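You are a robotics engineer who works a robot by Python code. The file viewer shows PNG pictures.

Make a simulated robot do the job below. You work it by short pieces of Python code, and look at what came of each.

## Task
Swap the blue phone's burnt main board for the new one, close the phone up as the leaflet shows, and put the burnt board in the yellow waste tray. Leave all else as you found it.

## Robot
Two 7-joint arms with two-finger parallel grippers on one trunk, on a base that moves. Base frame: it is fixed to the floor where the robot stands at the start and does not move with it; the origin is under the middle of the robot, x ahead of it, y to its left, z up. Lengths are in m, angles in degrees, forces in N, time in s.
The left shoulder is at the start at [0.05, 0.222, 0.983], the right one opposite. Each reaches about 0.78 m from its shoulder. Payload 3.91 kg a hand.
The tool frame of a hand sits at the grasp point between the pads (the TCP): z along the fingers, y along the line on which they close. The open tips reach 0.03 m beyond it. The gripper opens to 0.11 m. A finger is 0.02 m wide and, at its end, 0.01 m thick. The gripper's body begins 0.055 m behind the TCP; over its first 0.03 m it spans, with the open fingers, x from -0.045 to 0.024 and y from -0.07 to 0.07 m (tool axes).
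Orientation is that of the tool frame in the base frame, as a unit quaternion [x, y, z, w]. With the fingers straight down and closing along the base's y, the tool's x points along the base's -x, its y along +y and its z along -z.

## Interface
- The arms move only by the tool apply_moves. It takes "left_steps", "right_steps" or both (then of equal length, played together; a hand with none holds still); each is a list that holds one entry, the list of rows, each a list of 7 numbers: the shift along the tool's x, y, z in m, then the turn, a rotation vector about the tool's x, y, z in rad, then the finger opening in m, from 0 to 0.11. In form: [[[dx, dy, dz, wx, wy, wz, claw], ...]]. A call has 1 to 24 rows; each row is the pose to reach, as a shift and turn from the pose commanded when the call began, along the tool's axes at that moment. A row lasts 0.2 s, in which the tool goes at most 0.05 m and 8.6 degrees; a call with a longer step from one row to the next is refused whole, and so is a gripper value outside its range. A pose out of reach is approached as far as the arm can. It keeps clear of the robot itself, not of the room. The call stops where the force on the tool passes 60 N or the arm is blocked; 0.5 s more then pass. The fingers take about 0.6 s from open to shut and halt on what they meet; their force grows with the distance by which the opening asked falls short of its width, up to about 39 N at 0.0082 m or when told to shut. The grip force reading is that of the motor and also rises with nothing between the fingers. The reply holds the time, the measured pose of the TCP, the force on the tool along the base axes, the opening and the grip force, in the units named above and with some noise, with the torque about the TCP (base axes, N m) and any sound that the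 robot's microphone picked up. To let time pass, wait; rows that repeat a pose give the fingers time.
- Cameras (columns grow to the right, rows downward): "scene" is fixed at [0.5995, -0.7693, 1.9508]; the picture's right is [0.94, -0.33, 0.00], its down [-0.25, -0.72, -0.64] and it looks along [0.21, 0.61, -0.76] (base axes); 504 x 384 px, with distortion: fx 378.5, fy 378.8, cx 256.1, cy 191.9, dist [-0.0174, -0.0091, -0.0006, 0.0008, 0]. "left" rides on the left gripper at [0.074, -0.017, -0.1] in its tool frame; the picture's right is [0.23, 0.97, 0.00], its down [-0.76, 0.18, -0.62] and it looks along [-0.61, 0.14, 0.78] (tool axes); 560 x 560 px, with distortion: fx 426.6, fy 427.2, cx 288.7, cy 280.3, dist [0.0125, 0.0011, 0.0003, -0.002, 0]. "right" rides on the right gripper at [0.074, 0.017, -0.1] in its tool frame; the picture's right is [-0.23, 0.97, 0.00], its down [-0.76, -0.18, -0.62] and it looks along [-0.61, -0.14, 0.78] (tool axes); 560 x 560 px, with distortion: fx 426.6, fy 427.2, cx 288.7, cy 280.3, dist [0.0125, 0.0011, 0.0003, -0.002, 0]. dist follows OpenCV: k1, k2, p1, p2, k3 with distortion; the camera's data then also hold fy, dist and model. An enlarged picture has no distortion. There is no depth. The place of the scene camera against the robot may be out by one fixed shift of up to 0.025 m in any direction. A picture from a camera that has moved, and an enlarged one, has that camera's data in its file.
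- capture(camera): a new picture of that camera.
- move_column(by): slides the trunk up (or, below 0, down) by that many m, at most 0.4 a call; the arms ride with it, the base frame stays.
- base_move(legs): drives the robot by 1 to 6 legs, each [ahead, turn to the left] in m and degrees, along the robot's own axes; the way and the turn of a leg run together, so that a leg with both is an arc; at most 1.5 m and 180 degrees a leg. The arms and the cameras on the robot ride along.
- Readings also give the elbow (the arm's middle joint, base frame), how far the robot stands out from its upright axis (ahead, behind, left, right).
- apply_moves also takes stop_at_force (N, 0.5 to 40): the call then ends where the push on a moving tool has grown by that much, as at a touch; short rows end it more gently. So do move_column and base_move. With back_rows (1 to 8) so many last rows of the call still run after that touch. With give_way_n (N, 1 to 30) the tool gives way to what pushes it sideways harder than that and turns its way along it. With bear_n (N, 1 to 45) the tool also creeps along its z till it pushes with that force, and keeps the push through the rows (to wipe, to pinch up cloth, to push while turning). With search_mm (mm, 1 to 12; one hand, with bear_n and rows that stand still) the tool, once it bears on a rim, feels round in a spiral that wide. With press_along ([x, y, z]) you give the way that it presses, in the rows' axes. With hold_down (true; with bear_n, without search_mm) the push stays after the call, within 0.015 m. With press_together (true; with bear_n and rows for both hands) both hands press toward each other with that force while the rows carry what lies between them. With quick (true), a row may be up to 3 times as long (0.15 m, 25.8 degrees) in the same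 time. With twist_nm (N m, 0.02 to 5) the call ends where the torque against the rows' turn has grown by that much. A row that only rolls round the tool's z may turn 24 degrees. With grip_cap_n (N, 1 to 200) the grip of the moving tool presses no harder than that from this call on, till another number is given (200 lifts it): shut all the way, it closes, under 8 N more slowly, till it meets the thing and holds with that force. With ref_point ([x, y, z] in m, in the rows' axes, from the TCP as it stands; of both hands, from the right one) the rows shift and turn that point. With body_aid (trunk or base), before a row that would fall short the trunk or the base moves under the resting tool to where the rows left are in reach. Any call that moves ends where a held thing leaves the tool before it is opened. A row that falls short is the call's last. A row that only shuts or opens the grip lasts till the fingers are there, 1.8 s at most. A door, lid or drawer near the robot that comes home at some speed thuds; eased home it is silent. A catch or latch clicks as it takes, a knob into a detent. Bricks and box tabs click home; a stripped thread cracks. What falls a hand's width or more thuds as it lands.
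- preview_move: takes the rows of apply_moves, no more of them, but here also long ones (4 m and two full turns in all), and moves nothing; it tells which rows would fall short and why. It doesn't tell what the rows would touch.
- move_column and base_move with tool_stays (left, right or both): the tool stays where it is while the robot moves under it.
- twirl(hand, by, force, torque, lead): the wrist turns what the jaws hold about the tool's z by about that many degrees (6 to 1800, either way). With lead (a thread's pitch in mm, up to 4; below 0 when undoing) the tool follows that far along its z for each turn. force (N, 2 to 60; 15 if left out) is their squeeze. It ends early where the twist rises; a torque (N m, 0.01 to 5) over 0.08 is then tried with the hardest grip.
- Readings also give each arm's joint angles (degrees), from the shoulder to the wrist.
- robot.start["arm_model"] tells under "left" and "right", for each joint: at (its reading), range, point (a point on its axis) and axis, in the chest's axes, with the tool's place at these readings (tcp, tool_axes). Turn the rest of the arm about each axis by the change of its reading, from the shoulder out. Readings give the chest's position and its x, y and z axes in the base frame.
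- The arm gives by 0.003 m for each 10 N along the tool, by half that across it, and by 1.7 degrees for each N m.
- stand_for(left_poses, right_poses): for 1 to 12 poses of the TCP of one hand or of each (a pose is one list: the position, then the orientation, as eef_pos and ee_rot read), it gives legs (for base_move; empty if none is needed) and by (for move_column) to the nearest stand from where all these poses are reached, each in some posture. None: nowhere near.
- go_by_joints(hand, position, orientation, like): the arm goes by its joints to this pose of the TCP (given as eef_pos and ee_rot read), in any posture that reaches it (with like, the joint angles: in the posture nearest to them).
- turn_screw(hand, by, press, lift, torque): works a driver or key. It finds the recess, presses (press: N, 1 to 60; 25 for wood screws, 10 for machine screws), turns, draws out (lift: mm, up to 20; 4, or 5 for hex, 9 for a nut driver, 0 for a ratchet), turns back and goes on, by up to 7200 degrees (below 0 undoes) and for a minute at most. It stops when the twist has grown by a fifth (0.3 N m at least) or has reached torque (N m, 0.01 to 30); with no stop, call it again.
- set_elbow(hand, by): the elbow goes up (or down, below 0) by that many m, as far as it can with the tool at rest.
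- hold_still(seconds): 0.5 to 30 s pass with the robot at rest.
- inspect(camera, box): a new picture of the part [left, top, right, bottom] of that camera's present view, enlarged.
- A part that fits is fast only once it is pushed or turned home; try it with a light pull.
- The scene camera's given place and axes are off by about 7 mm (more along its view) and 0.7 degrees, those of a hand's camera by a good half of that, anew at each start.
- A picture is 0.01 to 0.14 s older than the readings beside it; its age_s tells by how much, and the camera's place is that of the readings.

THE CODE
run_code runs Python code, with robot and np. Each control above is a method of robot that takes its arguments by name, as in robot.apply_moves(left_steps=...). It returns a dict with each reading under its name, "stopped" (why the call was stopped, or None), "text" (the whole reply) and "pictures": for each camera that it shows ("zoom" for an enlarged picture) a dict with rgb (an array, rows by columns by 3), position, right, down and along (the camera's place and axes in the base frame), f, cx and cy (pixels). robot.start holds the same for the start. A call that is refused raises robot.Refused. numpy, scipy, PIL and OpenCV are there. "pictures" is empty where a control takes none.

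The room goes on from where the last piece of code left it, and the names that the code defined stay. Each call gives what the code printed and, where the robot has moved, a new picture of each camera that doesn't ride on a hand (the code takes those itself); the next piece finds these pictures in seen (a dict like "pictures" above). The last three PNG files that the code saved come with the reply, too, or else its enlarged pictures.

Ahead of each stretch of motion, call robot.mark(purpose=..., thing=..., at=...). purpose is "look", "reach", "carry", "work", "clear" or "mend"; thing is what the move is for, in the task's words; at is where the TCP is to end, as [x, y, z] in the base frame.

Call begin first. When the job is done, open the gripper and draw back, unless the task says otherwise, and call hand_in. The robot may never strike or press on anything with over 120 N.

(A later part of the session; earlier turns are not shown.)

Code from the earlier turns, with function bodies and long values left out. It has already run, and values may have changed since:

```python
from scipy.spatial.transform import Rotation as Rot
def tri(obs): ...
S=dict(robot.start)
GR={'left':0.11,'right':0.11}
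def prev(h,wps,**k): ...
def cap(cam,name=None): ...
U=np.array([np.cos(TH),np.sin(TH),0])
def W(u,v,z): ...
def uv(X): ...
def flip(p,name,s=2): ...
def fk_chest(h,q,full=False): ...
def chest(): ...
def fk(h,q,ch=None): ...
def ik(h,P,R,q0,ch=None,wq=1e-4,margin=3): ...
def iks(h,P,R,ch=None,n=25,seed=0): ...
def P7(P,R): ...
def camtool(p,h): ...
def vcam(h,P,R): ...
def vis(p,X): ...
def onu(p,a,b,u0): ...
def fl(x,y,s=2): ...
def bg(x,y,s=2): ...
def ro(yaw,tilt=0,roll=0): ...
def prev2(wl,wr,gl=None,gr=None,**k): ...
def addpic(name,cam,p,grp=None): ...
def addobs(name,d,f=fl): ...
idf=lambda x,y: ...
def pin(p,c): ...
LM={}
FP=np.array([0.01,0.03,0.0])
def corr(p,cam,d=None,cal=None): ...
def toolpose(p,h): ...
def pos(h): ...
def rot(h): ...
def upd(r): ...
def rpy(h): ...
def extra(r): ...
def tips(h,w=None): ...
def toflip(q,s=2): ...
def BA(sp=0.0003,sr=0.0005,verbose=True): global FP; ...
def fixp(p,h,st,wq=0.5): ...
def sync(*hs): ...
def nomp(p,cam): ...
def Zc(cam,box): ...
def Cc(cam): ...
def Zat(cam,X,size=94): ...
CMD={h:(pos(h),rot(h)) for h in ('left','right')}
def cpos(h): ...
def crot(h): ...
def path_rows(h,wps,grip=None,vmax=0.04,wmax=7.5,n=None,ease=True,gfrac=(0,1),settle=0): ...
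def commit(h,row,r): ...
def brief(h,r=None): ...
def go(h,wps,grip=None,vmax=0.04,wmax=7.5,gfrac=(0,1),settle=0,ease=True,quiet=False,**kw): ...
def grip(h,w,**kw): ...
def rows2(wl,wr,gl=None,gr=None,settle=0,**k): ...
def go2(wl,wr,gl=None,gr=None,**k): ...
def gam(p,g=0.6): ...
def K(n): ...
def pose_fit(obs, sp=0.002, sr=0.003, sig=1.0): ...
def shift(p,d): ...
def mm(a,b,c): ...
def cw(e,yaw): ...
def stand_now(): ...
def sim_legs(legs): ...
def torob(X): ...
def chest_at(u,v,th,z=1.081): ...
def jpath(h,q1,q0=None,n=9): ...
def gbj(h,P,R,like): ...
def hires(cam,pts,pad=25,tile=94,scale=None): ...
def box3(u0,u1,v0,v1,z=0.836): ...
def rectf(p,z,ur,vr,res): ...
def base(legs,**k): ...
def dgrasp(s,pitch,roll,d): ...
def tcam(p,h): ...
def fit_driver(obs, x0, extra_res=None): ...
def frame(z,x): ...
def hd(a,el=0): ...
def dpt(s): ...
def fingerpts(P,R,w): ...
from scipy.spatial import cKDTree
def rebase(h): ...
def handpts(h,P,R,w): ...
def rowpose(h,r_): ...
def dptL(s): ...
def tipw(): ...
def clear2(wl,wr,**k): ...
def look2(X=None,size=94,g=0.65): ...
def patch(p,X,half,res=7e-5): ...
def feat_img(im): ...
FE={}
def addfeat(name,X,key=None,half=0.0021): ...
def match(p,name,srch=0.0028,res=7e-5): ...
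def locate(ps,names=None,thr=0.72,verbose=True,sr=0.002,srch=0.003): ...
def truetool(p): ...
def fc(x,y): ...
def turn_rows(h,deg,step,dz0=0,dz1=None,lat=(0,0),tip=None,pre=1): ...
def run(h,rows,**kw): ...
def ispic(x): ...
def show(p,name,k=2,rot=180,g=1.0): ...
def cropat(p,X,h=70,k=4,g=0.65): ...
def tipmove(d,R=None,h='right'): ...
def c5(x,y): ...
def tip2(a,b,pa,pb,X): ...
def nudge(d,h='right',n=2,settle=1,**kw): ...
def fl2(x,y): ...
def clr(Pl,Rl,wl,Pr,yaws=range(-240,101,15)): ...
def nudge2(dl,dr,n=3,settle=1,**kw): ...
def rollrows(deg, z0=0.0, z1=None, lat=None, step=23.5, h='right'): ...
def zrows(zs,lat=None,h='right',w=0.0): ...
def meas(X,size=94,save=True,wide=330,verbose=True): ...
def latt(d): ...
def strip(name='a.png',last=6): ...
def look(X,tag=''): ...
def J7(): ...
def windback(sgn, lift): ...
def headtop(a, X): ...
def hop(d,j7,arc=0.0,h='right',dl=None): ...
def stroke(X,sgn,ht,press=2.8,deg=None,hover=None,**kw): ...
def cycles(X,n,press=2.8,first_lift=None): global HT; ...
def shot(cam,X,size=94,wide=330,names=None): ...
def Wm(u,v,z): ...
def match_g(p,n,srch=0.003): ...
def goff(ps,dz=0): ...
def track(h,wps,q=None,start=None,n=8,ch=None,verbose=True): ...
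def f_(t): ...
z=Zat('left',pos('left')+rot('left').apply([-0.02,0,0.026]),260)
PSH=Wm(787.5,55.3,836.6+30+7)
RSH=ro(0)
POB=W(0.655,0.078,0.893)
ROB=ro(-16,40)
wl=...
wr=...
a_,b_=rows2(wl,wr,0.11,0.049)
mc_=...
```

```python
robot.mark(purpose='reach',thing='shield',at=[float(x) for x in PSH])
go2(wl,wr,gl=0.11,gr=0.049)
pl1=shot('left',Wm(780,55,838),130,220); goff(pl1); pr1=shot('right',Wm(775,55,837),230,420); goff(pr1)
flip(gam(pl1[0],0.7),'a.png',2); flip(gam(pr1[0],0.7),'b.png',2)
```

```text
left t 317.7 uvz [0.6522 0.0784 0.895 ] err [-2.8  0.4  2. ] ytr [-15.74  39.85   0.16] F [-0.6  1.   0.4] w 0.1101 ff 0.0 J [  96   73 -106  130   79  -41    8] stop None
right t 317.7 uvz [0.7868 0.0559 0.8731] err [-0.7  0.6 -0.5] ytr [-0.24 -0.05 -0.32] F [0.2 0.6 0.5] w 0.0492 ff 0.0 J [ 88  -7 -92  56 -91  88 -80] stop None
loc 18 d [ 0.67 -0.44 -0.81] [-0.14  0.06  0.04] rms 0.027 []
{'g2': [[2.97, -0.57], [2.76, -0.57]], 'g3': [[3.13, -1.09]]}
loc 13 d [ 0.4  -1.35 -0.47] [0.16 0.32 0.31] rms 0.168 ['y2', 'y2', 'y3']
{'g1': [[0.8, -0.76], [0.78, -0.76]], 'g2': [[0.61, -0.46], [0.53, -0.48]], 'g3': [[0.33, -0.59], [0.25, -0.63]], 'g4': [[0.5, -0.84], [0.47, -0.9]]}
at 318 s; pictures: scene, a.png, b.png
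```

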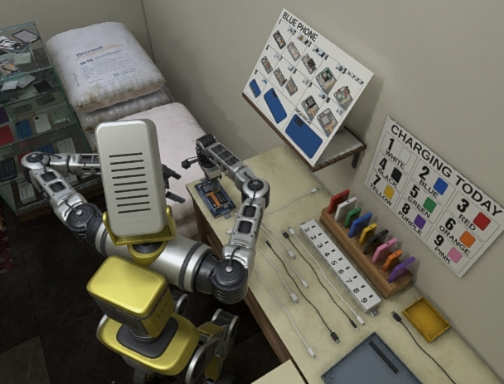

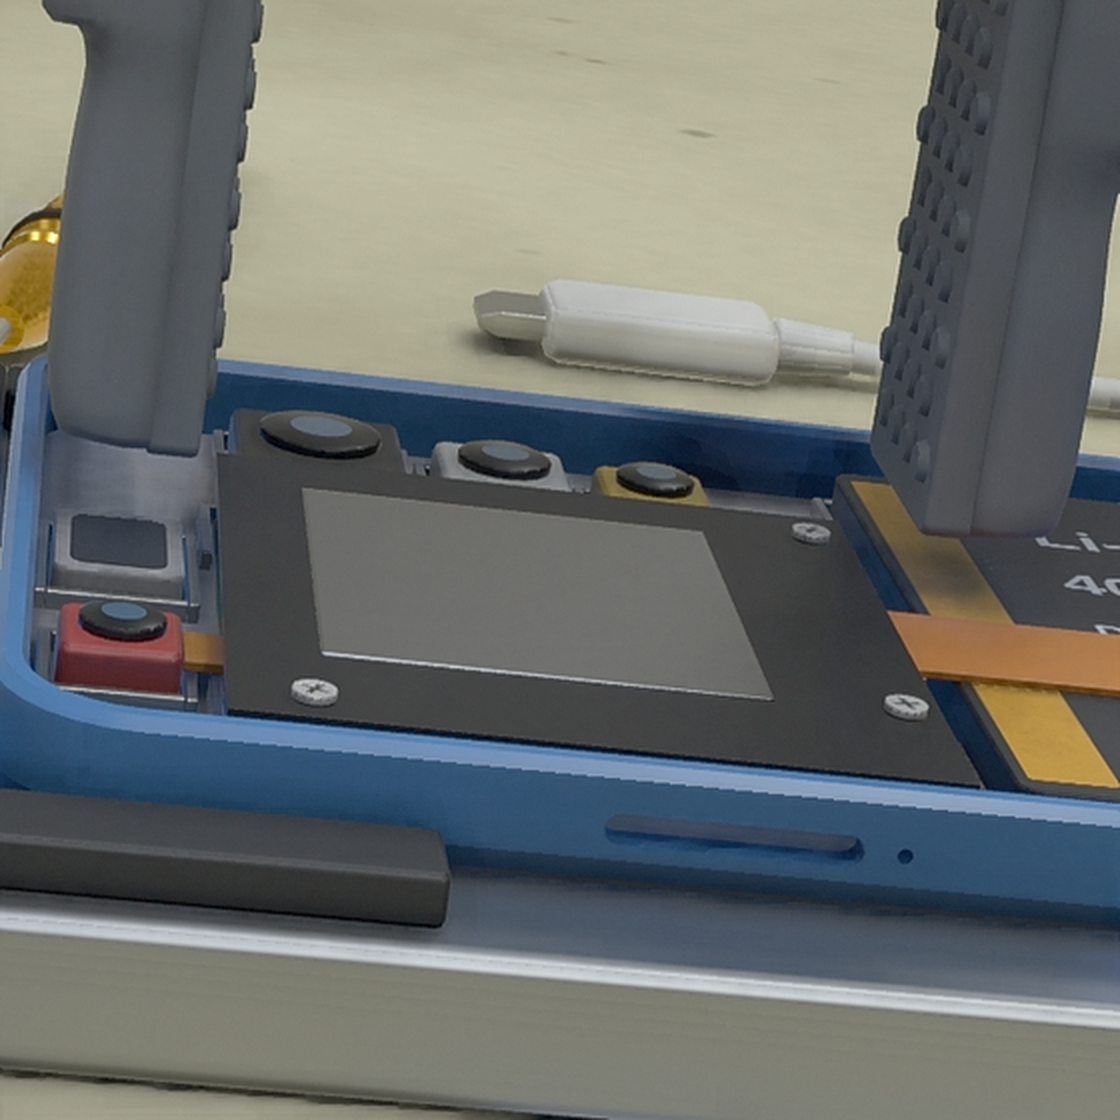

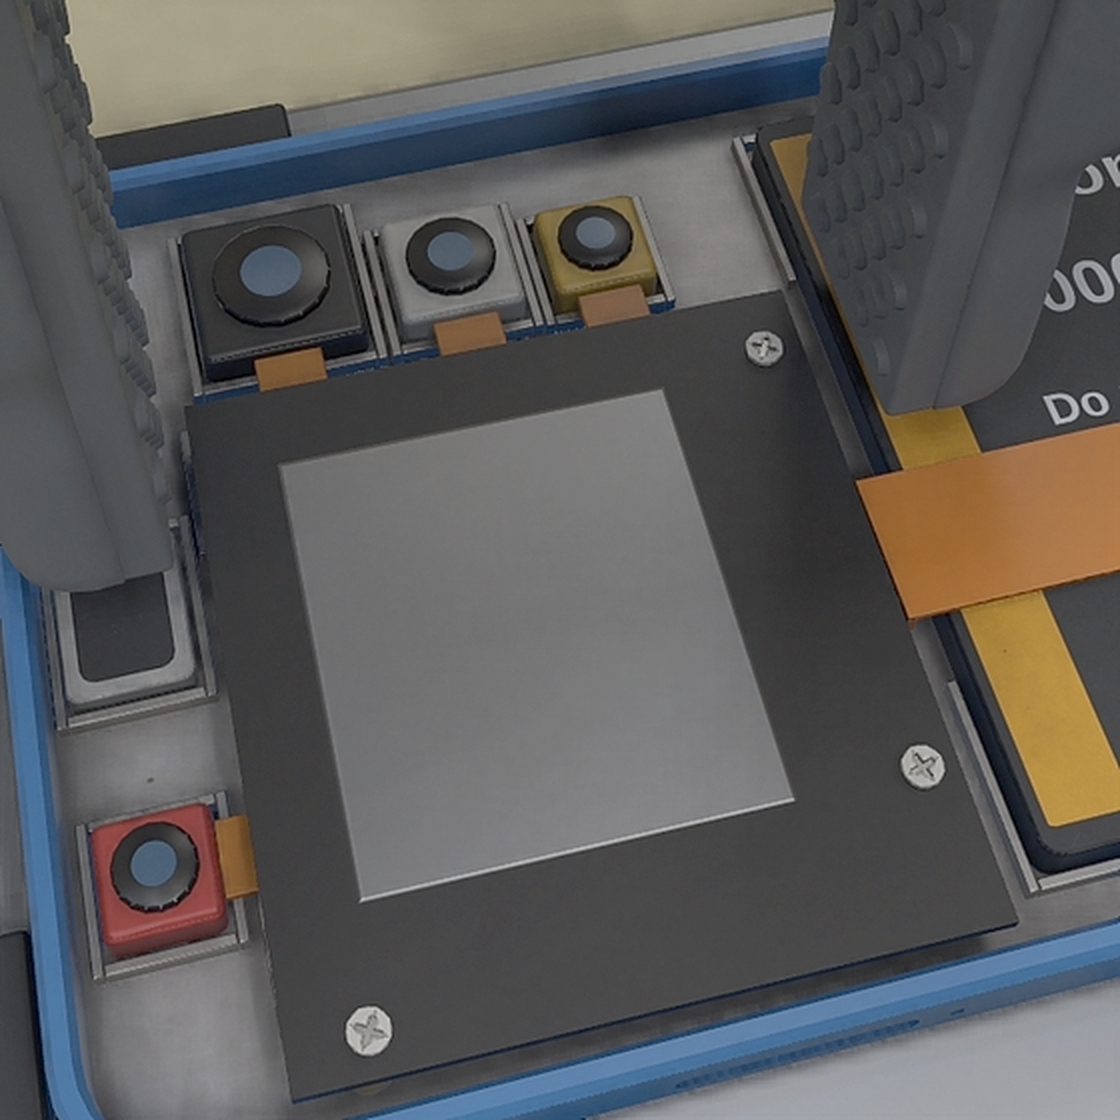

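```python
A_,B_=pl1[0],pr1[0]
pts={'g1':((302,488),(278,465)),'g2':((322,653),(359,901)),'g3':((771,697),(794,799)),'g4':((703,532),(664,389)),'s1':((315,688),(369,1029)),'s2':((907,704),(923,764)),'s3':((810,530),(764,346)),'c1':((217,453),(185,407)),'c4':((832,513),(781,290)),
'fL':((194,454),(163,571)),'fR':((921,532),(889,414))}
for k,(p,q) in pts.items():
    X,e=tri([(A_,*fl2(*p)),(B_,*fl2(*q))]); print(k,(uv(X)*1000).round(2),e)
Pr,Rr=truetool(B_); print([ (uv(Pr+Rr.apply([sx*FP[0],sy*(S['right_grip_width']/2+FP[2]),FP[1]]))*1000).round(2).tolist() for sy in (1,-1) for sx in (1,)])
z=Zat('left',Wm(755,50,838),94); flip(gam(z,0.6),'a.png',2)
```

```text
g1 [785.69  72.65 838.01] [0.0, 0.0]
g2 [753.86  72.76 837.94] [0.0, 0.0]
g3 [753.68  43.99 838.22] [0.0001, 0.0001]
g4 [785.31  43.65 838.14] [0.0, 0.0]
s1 [746.    73.63 838.66] [0.0001, 0.0001]
s2 [753.81  35.14 838.66] [0.0001, 0.0001]
s3 [786.88  35.49 838.67] [0.0001, 0.0001]
c1 [792.17  78.57 837.8 ] [0.0, 0.0]
c4 [791.37  32.86 838.72] [0.0002, 0.0002]
fL [776.92  81.33 842.52] [0.0002, 0.0002]
fR [777.15  29.82 842.63] [0.0002, 0.0002]
[[776.92, 80.79, 842.66], [776.99, 29.81, 842.76]]
at 318 s; pictures: a.png
```

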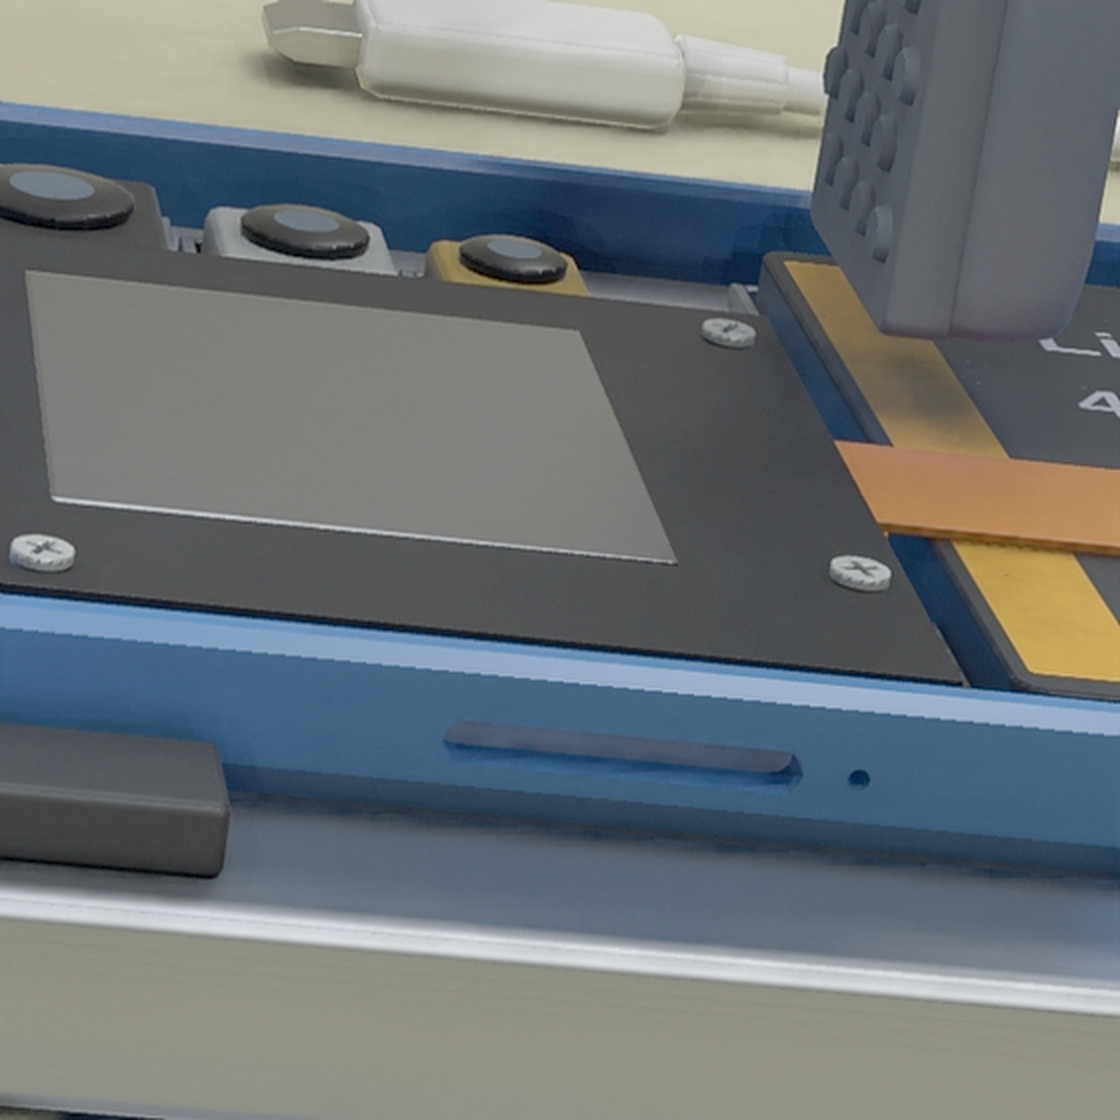

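```python
def fing(b,h='right',show_=True):
    P,R=truetool(b); w=S[h+'_grip_width']
    c=[uv(P+R.apply([sx*FP[0],sy*w/2,FP[1]]))*1000 for sy in (1,-1) for sx in (1,-1)]
    print('pad corners',np.round(c,2).tolist(),'mid',np.round(np.mean(c,0),2)); return np.array(c)
nudge(mm(0.8,0.1,-6.0),n=3,settle=1,stop_at_force=2.5)
pl1=shot('left',Wm(780,55,838),130,220); pr1=shot('right',Wm(775,55,837),230,420); goff(pr1,0.0012); fing(pr1[0])
flip(gam(pl1[0],0.7),'a.png',2); flip(gam(pr1[0],0.7),'b.png',2)
```

```text
right t 318.8 uvz [0.7874 0.0549 0.8665] err [-0.9 -0.5 -1.1] ytr [-0.22 -0.01 -0.22] F [-0.1  0.5  0.8] w 0.0492 ff 0.0 J [ 88  -6 -92  56 -91  88 -80] stop None
  M [0.0, 0.03, -0.01]
loc 9 d [ 0.87 -0.24 -0.72] [ 0.    0.07 -0.04] rms 0.018 []
loc 12 d [ 0.9  -1.36  0.57] [0.08 0.41 0.4 ] rms 0.166 ['y2', 'y2', 'y3']
{'g1': [[0.13, -0.75], [0.12, -0.77]], 'g2': [[0.23, -0.48], [0.18, -0.52]], 'g3': [[-0.01, -0.38], [-0.06, -0.43]], 'g4': [[-0.14, -0.57], [-0.15, -0.64]]}
pad corners [[777.83, 78.87, 837.01], [797.12, 78.93, 836.87], [777.99, 29.67, 837.07], [797.28, 29.73, 836.93]] mid [787.55  54.3  836.97]
at 319 s; pictures: scene, a.png, b.png
```

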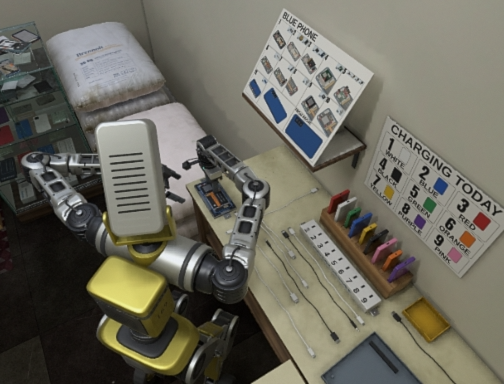

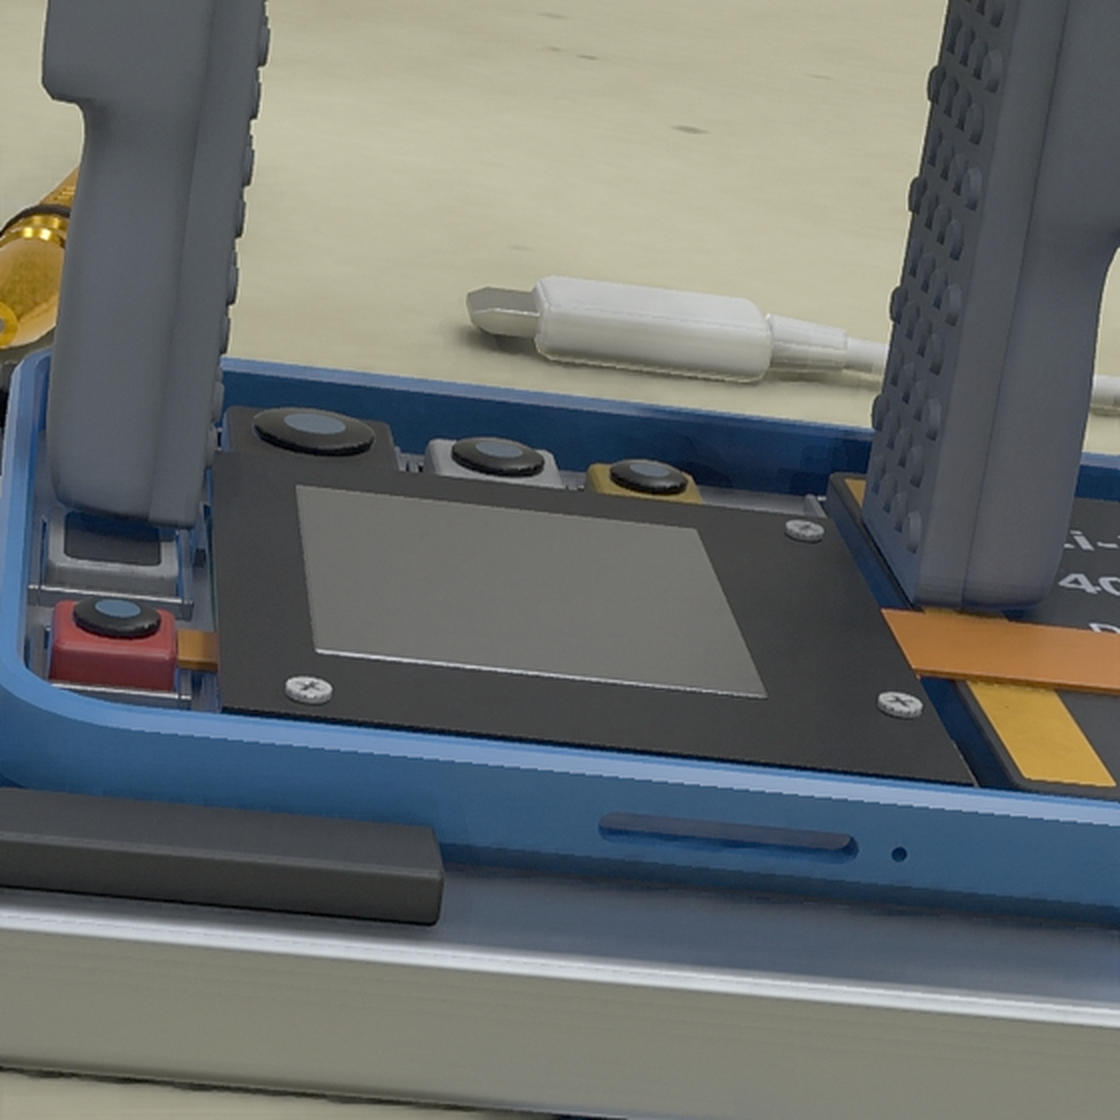

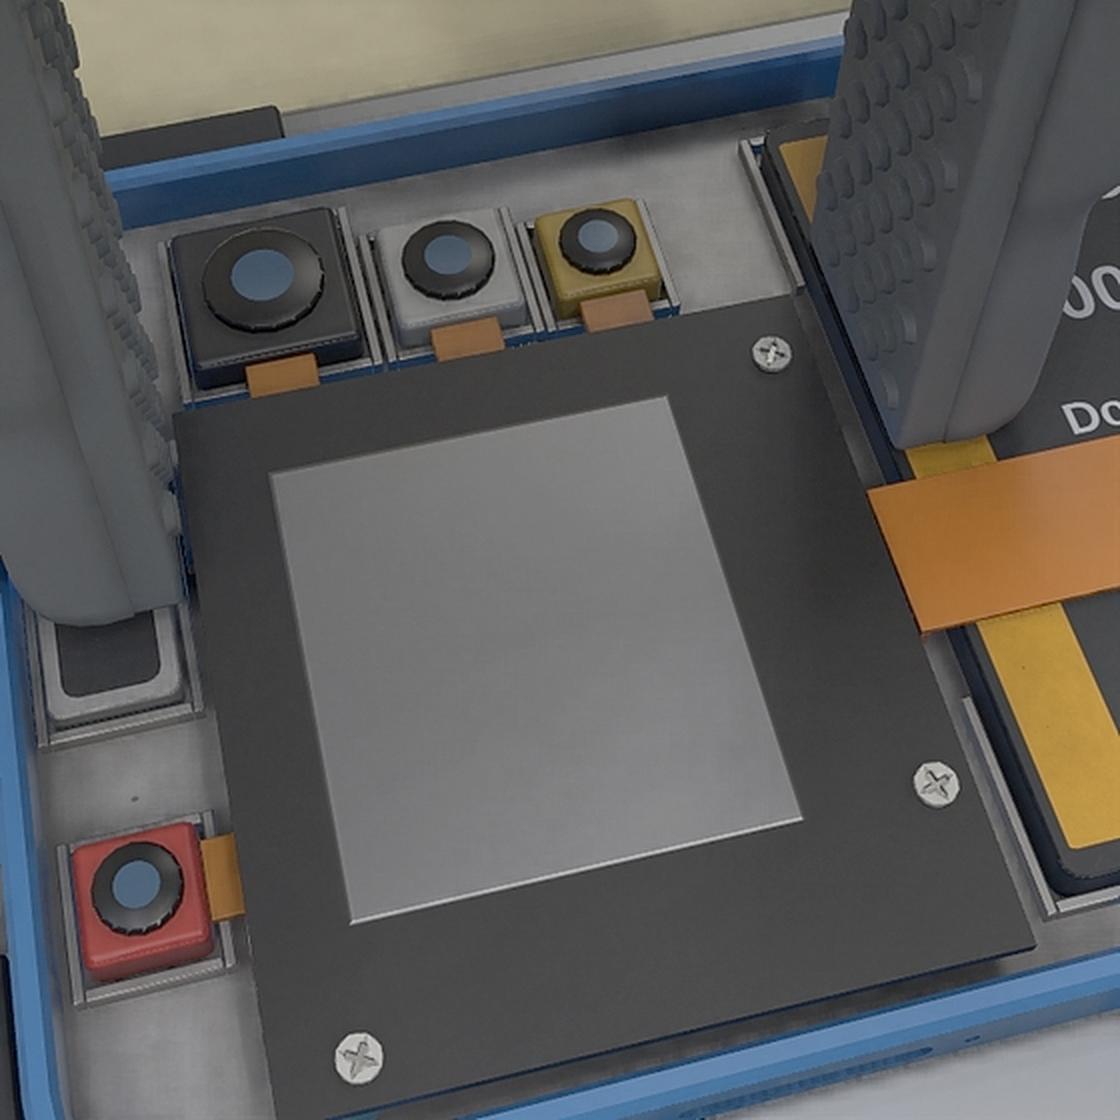

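```python
FE.pop('y2',None); NG=list(FE)
def rowd(d,g=None,h='right',rv=(0,0,0)):
    return [float(x) for x in np.r_[crot(h).inv().apply(d),rv,GR[h] if g is None else g]]
robot.mark(purpose='reach',thing='shield',at=[float(x) for x in cpos('right')+mm(0,0.9,-0.3)])
d=mm(0,0.9,-0.3)
run('right',[rowd(d),rowd(d,0.0449),rowd(d,0.0449),rowd(d,0.0449)])
pl1=shot('left',Wm(780,55,838),130,220); pr1=shot('right',Wm(775,55,837),230,420); goff(pr1,0.0012); fing(pr1[0])
flip(gam(pl1[0],0.7),'a.png',2); flip(gam(pr1[0],0.7),'b.png',2)
```

```text
right t 320.1 uvz [0.7877 0.0567 0.8677] err [-0.6  0.4  0.4] ytr [-0.23  0.02  0.17] F [0.2 3.  0.2] w 0.0459 ff 4.7 J [ 88  -6 -92  56 -91  87 -80] stop None
  > left_mean force: [0.06, -0.09, -0.23]
  > right_mean force: [-0.3, 3.08, -0.03]
  M [0.12, 0.02, -0.02]
loc 9 d [ 1.55  0.28 -0.88] [-0.06  0.05 -0.17] rms 0.031 []
loc 12 d [ 0.5  -0.84 -1.44] [-0.2  -0.    0.15] rms 0.046 []
{'g1': [[-0.0, -0.5], [-0.03, -0.53]], 'g2': [[0.1, -0.26], [0.04, -0.31]], 'g3': [[-0.11, -0.05], [-0.17, -0.11]], 'g4': [[-0.23, -0.25], [-0.25, -0.33]]}
pad corners [[778.59, 78.63, 836.74], [797.88, 78.61, 836.74], [778.53, 32.73, 836.76], [797.82, 32.71, 836.76]] mid [788.21  55.67 836.75]
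at 320 s; pictures: scene, a.png, b.png
```

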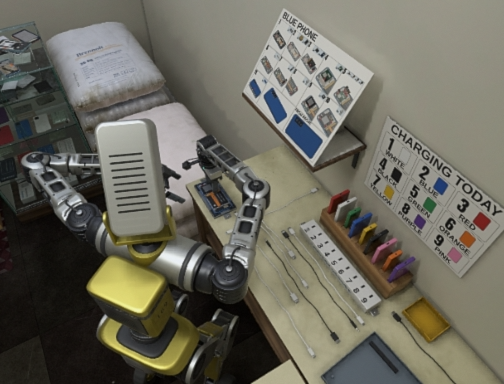

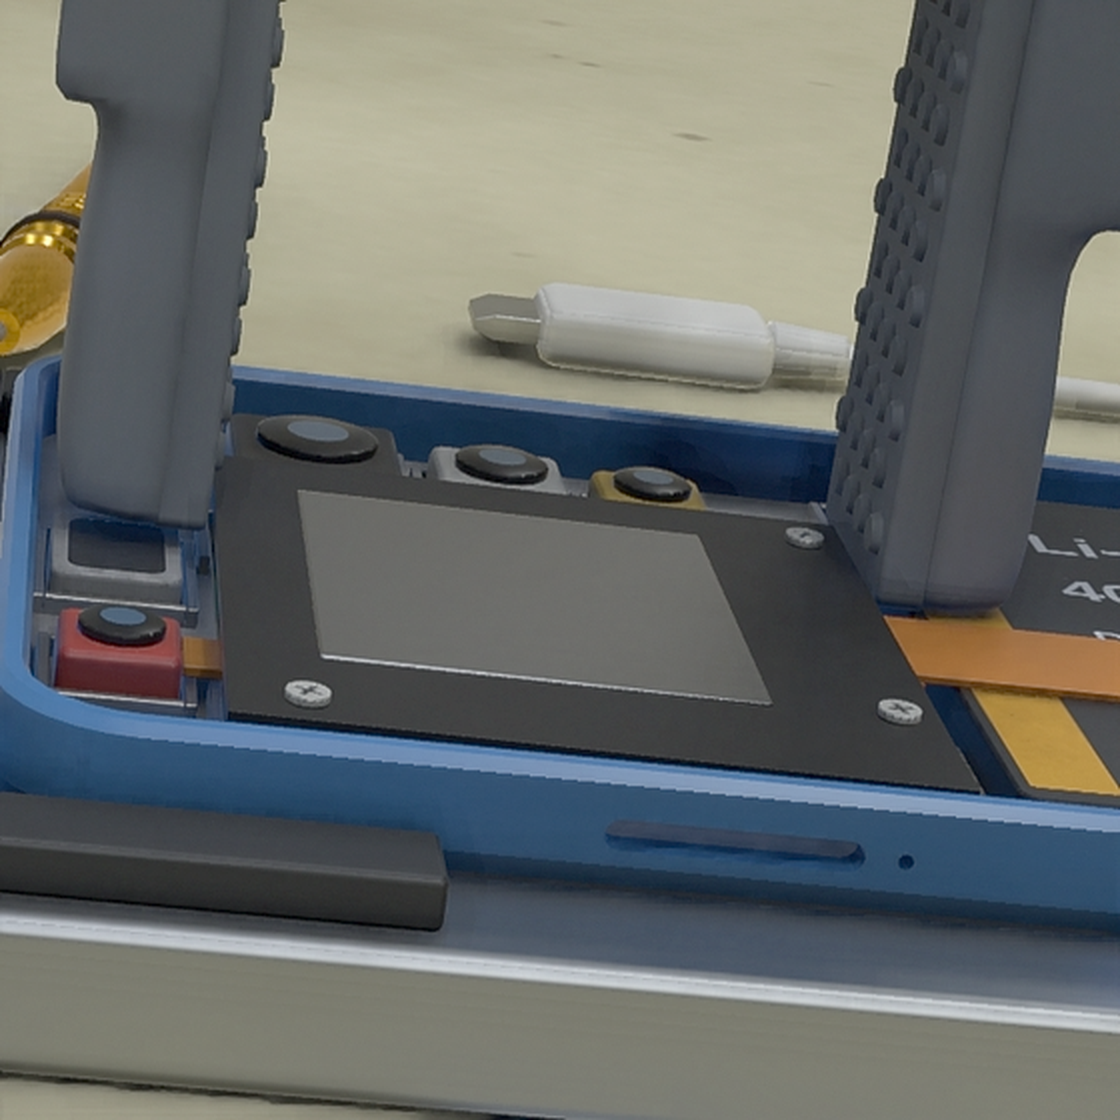

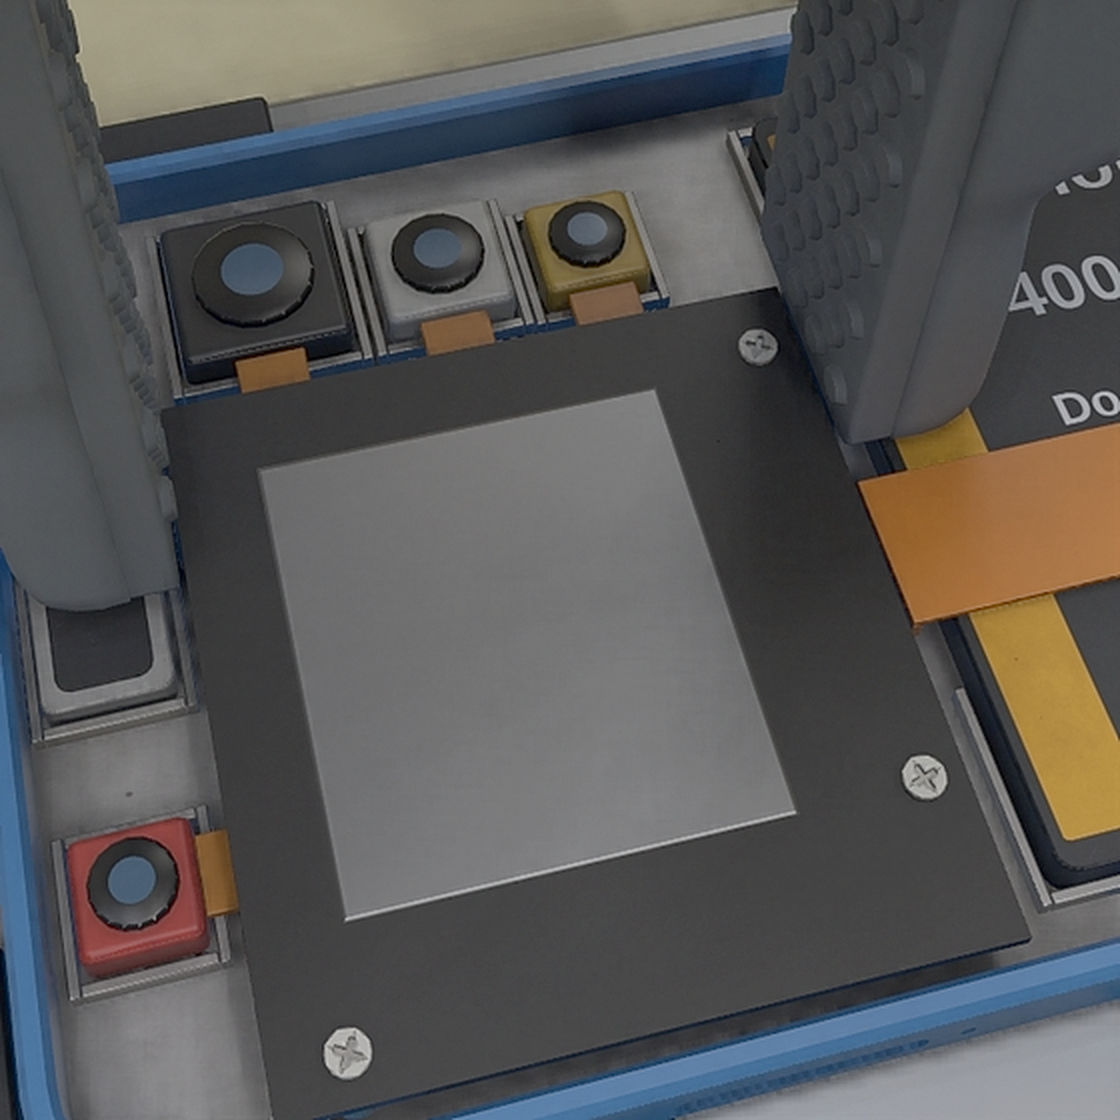

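```python
SH_GRASP=dict(b=pr1[0],a=pl1[0],P=pos('right'),R=rot('right'))
robot.mark(purpose='carry',thing='shield',at=[float(x) for x in cpos('right')+mm(0,0.5,6)])
run('right',[rowd(mm(0,0.5,0),0.0),rowd(mm(0,0.5,0.8),0.0),rowd(mm(0,0.5,2.2),0.0),rowd(mm(0,0.5,4),0.0),rowd(mm(0,0.5,6),0.0)],grip_cap_n=8,stop_at_force=4)
pl1=shot('left',Wm(775,55,841),130,220); pr1=shot('right',Wm(775,55,842),230,420); fing(pr1[0])
flip(gam(pl1[0],0.7),'a.png',2); flip(gam(pr1[0],0.7),'b.png',2)
```

```text
CMD reset right
right t 321.6 uvz [0.787  0.0587 0.8699] err [0. 0. 0.] ytr [-0.3   0.21  0.56] F [1.1 5.5 0.6] w 0.0403 ff 3.4 J [ 88  -6 -92  56 -91  87 -80] stop stopped in row 5 (right hand): the force on the tool changed by as much as was asked; the commanded pose now lies on the row's line, as far along as the tool got
  > stopped in row 5 (right hand): the force on the tool changed by as much as was asked; the commanded pose now lies on the row's line, as far along as the tool got
  M [0.16, 0.08, 0.04]
loc 18 d [ 0.24 -0.26 -0.88] [-0.21  0.02 -0.04] rms 0.055 []
loc 15 d [ 0.69  0.77 -0.97] [-0.02 -0.02  0.11] rms 0.042 []
pad corners [[778.21, 80.16, 839.66], [797.51, 80.16, 839.75], [778.21, 39.86, 839.12], [797.5, 39.86, 839.2]] mid [787.86  60.01 839.43]
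at 326 s; pictures: scene, a.png, b.png
```

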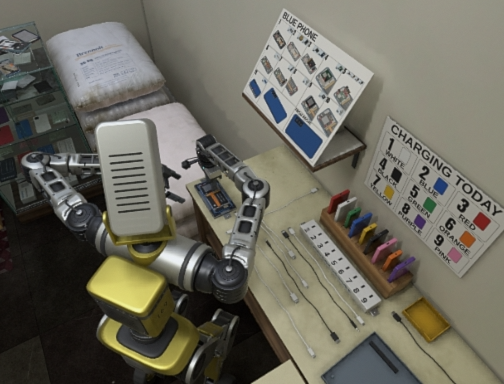

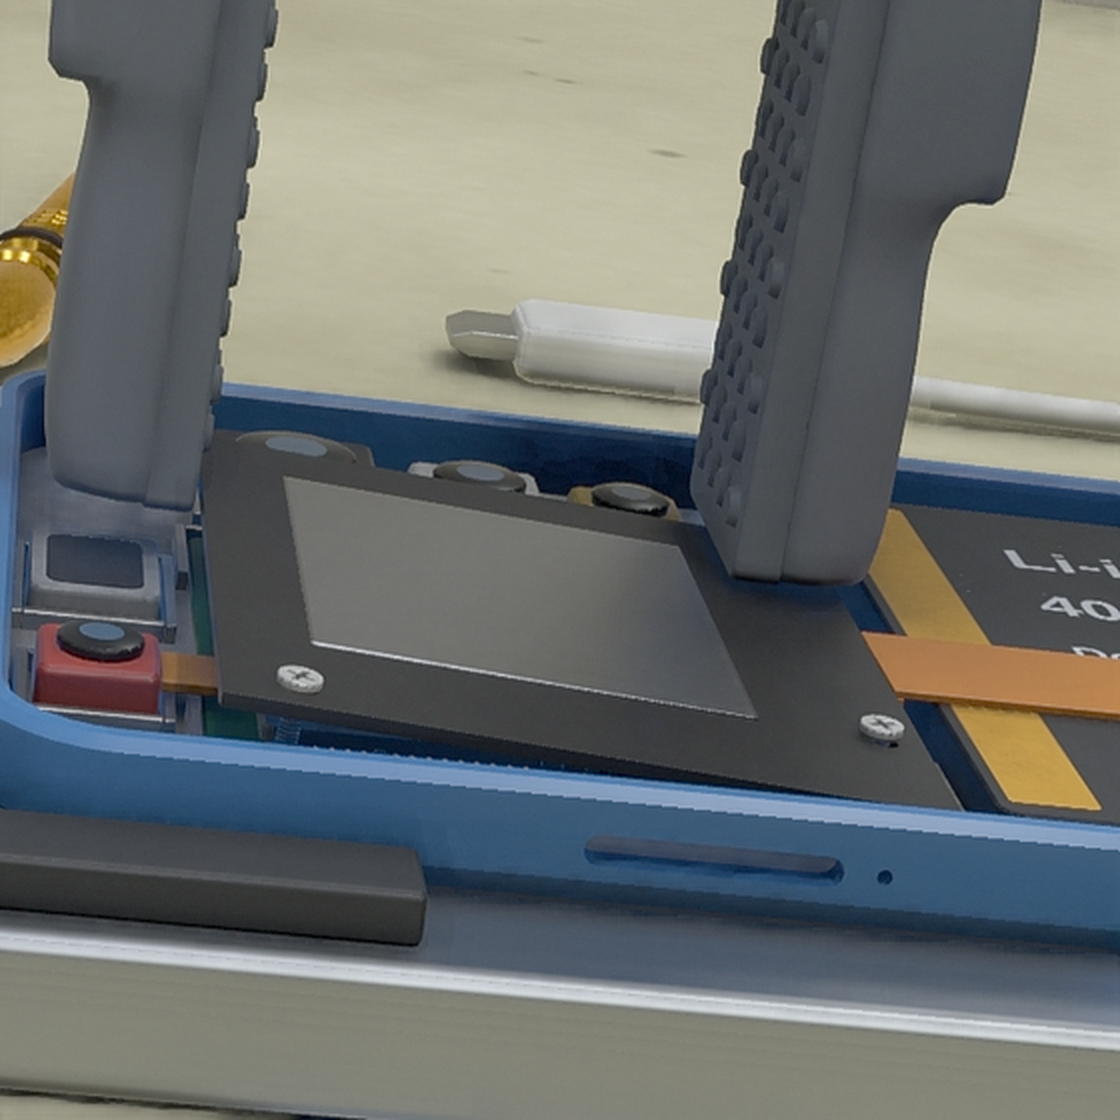

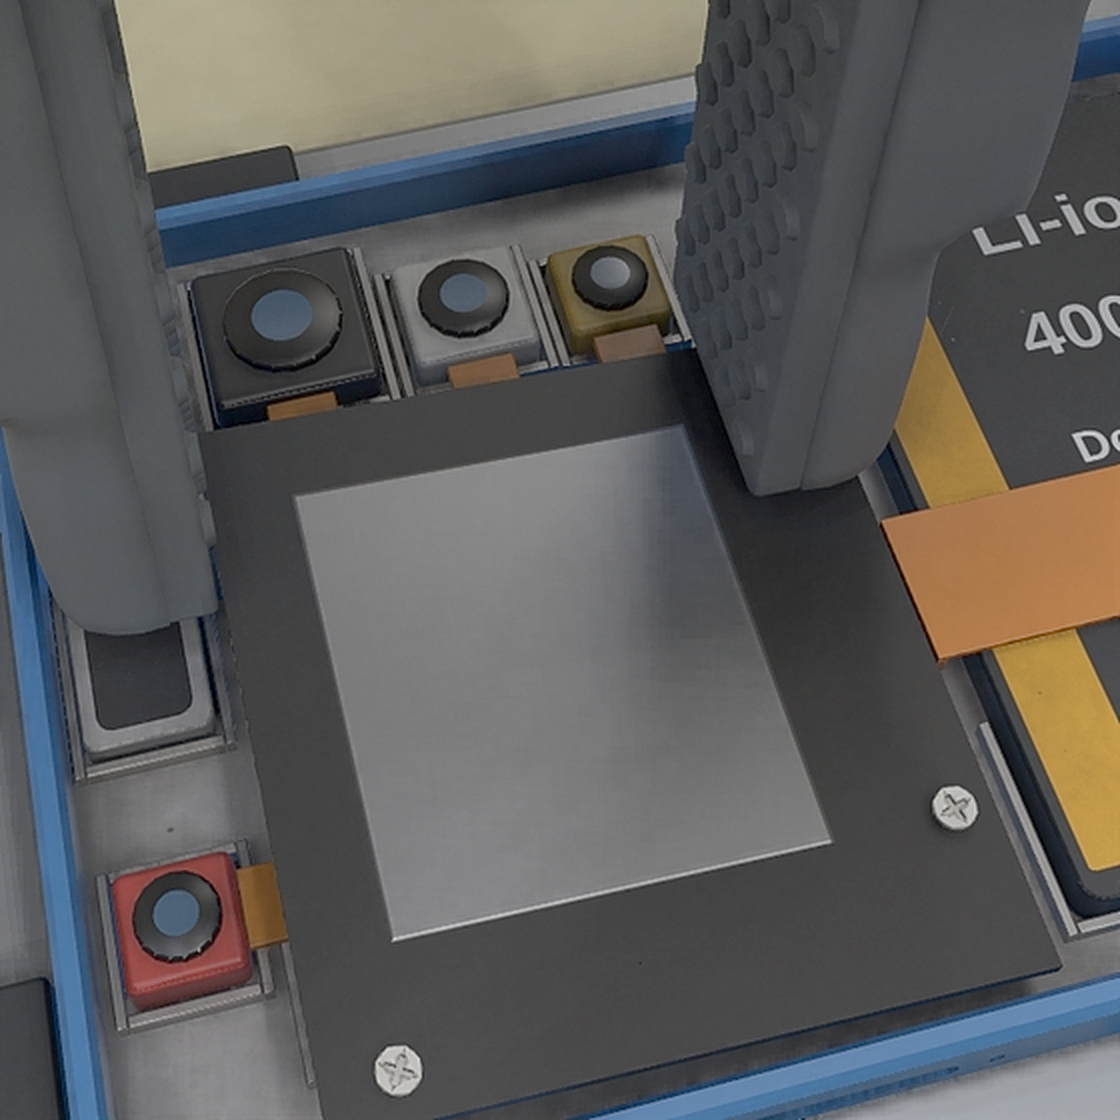

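```python
r=robot.capture(camera='left'); print({k:r.get(k) for k in ('time_s','right_grip_width','right_force')})
za=Zat('left',Wm(758,36,838),94); zb=Zat('left',Wm(750,72,839),94); zc=Zat('right',Wm(762,34,838),94)
flip(gam(za,0.5),'a.png',2); flip(gam(zb,0.5),'b.png',2); flip(gam(zc,0.5),'c.png',2)
```

```text
{'time_s': None, 'right_grip_width': None, 'right_force': None}
at 330 s; pictures: a.png, b.png, c.png
```

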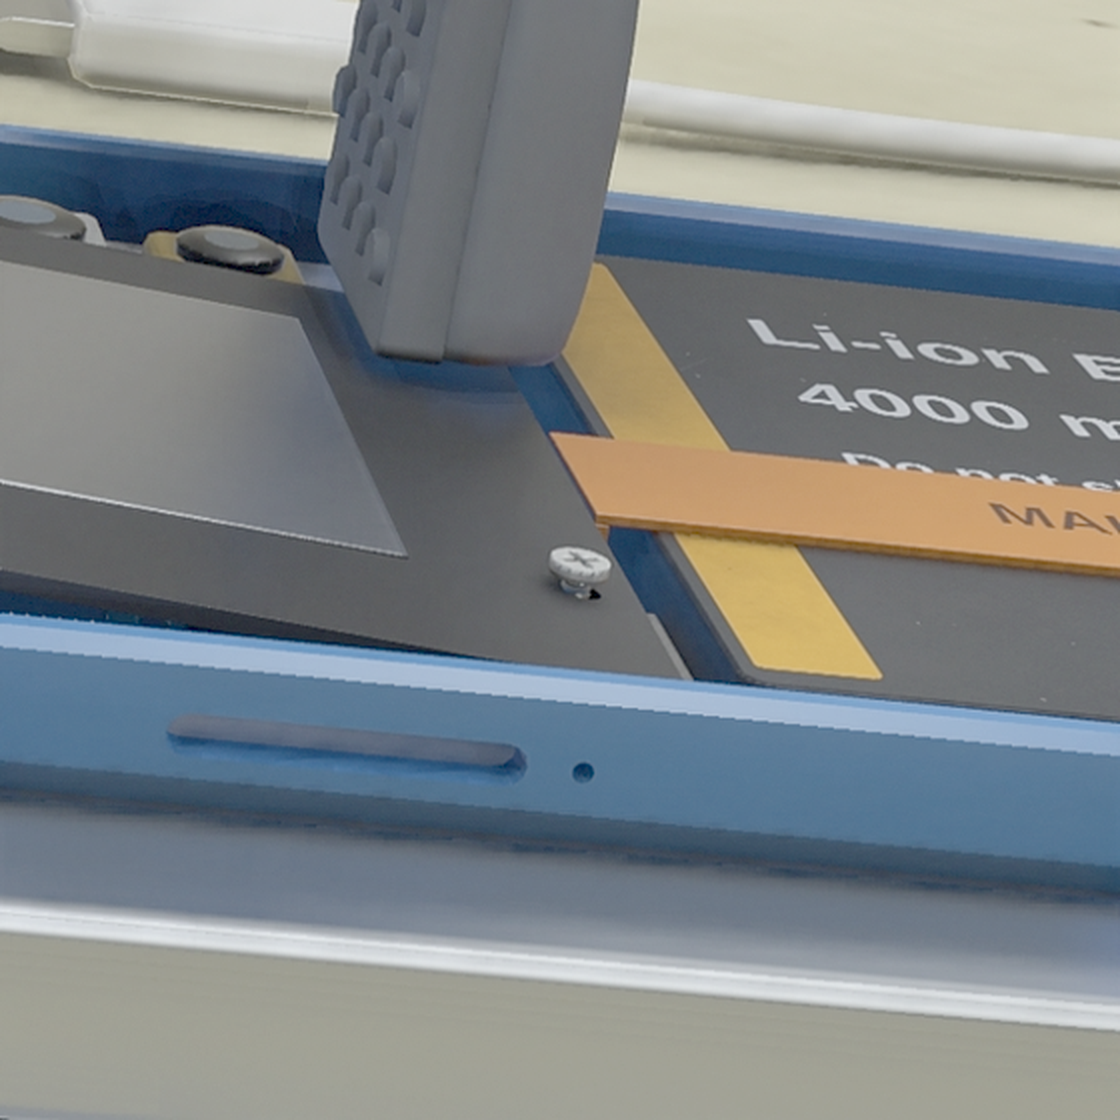

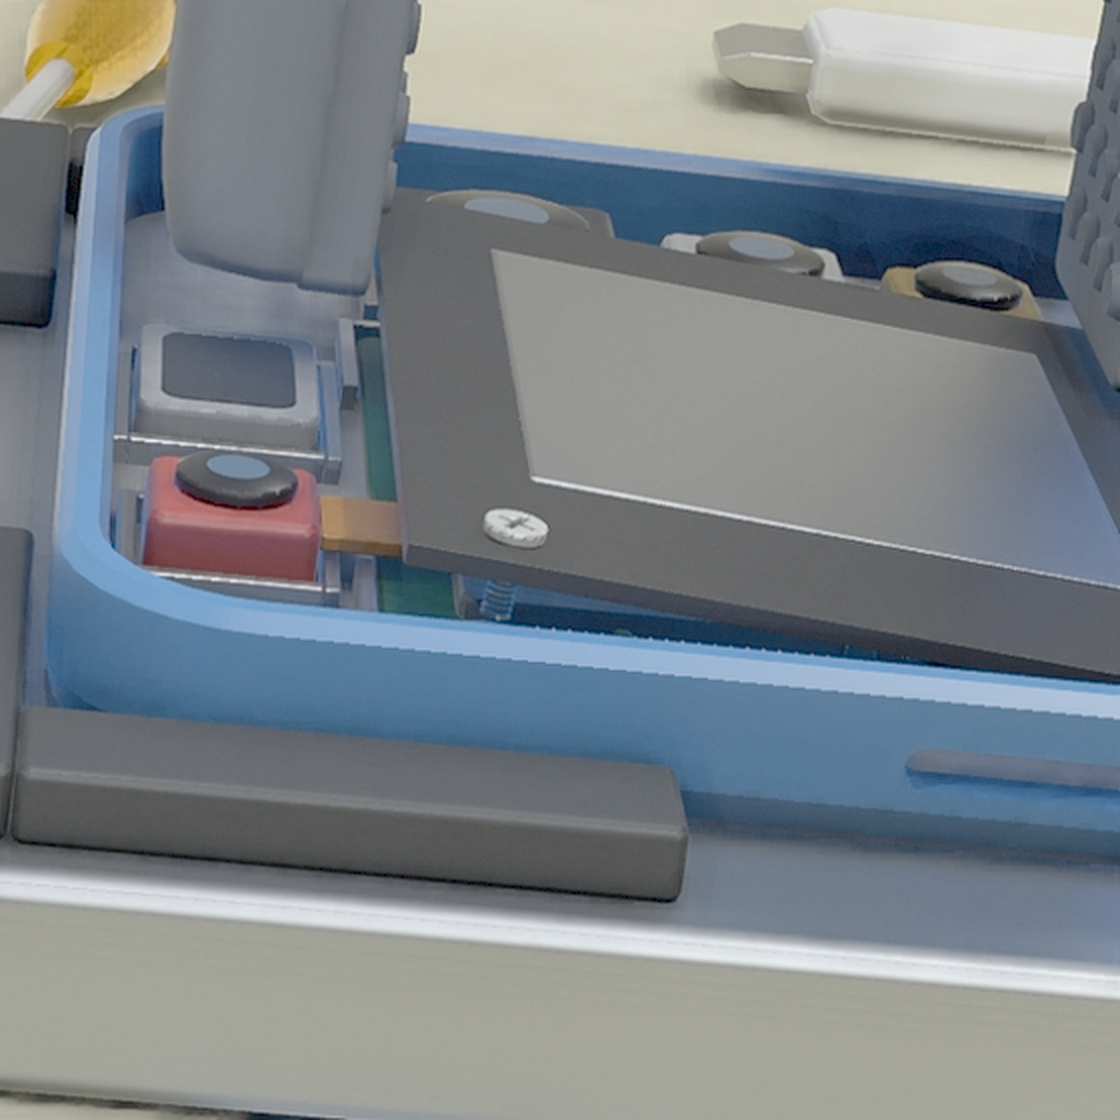

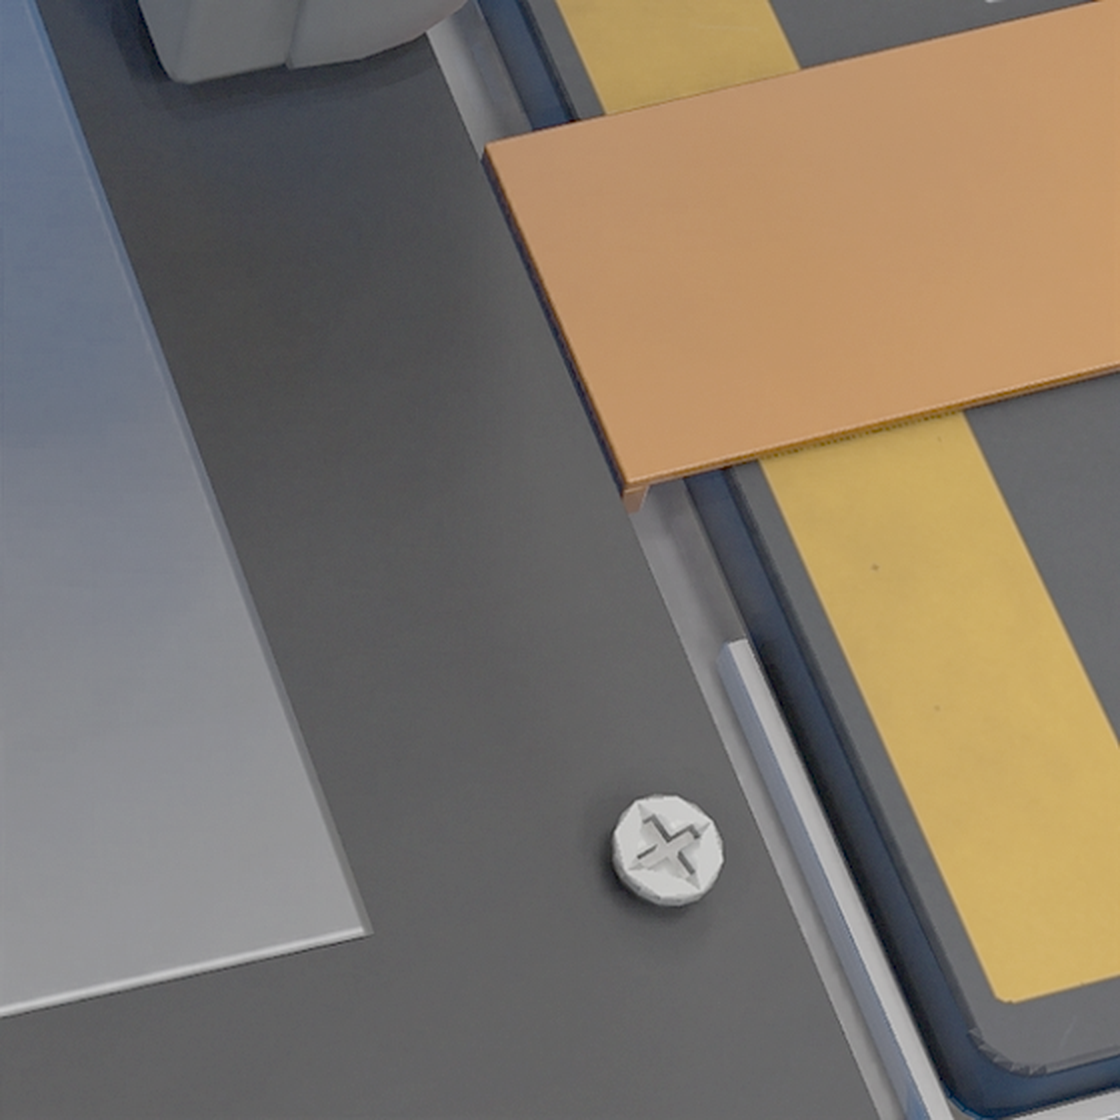

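```python
robot.mark(purpose='mend',thing='shield',at=[float(x) for x in pos('right')+mm(0,2,-1.5)])
def about(X,rotw,d,n,h='right',g=None):
    p0,r0=CMD[h]; rows=[]
    for i in range(1,n+1):
        Q=Rot.from_rotvec(np.array(rotw)*i/n); P=X+Q.apply(p0-X)+d*i/n; R=Q*r0
        rows.append([float(x) for x in np.r_[r0.inv().apply(P-p0),(r0.inv()*R).as_rotvec(),GR[h] if g is None else g]])
    return rows
Xc=pos('right')+rot('right').apply([0,0.020,0.029])
rows=about(Xc,U*np.radians(-4.0),mm(0,0.3,-2.9),6,g=0.0396)
print(np.round(rows,4))
```

```text
[[ 0.      0.0004  0.0003  0.0116 -0.0001 -0.      0.0396]
 [ 0.      0.0008  0.0005  0.0233 -0.0001 -0.0001  0.0396]
 [ 0.      0.0012  0.0008  0.0349 -0.0002 -0.0001  0.0396]
 [ 0.      0.0016  0.001   0.0465 -0.0002 -0.0002  0.0396]
 [ 0.      0.0019  0.0013  0.0582 -0.0003 -0.0002  0.0396]
 [ 0.      0.0023  0.0016  0.0698 -0.0004 -0.0003  0.0396]]
at 330 s; pictures: none, as the robot has not moved
```

```python
rows=about(Xc,U*np.radians(-4.0),mm(0,0.3,-2.7),6,g=0.0)
run('right',rows,grip_cap_n=3)
za=Zat('left',Wm(765,55,838),130); zc=Zat('right',Wm(770,55,838),230)
flip(gam(za,0.6),'a.png',2); flip(gam(zc,0.6),'b.png',2)
```

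```text
right t 333.7 uvz [0.7875 0.0614 0.8688] err [0.5 0.3 0.3] ytr [-0.08  0.07 -3.45] F [-0.2  9.5  0.9] w 0.037 ff 4.6 J [ 88 -11 -92  48 -90  91 -84] stop None
  M [0.26, 0.05, -0.01]
at 336 s; pictures: scene, a.png, b.png
```

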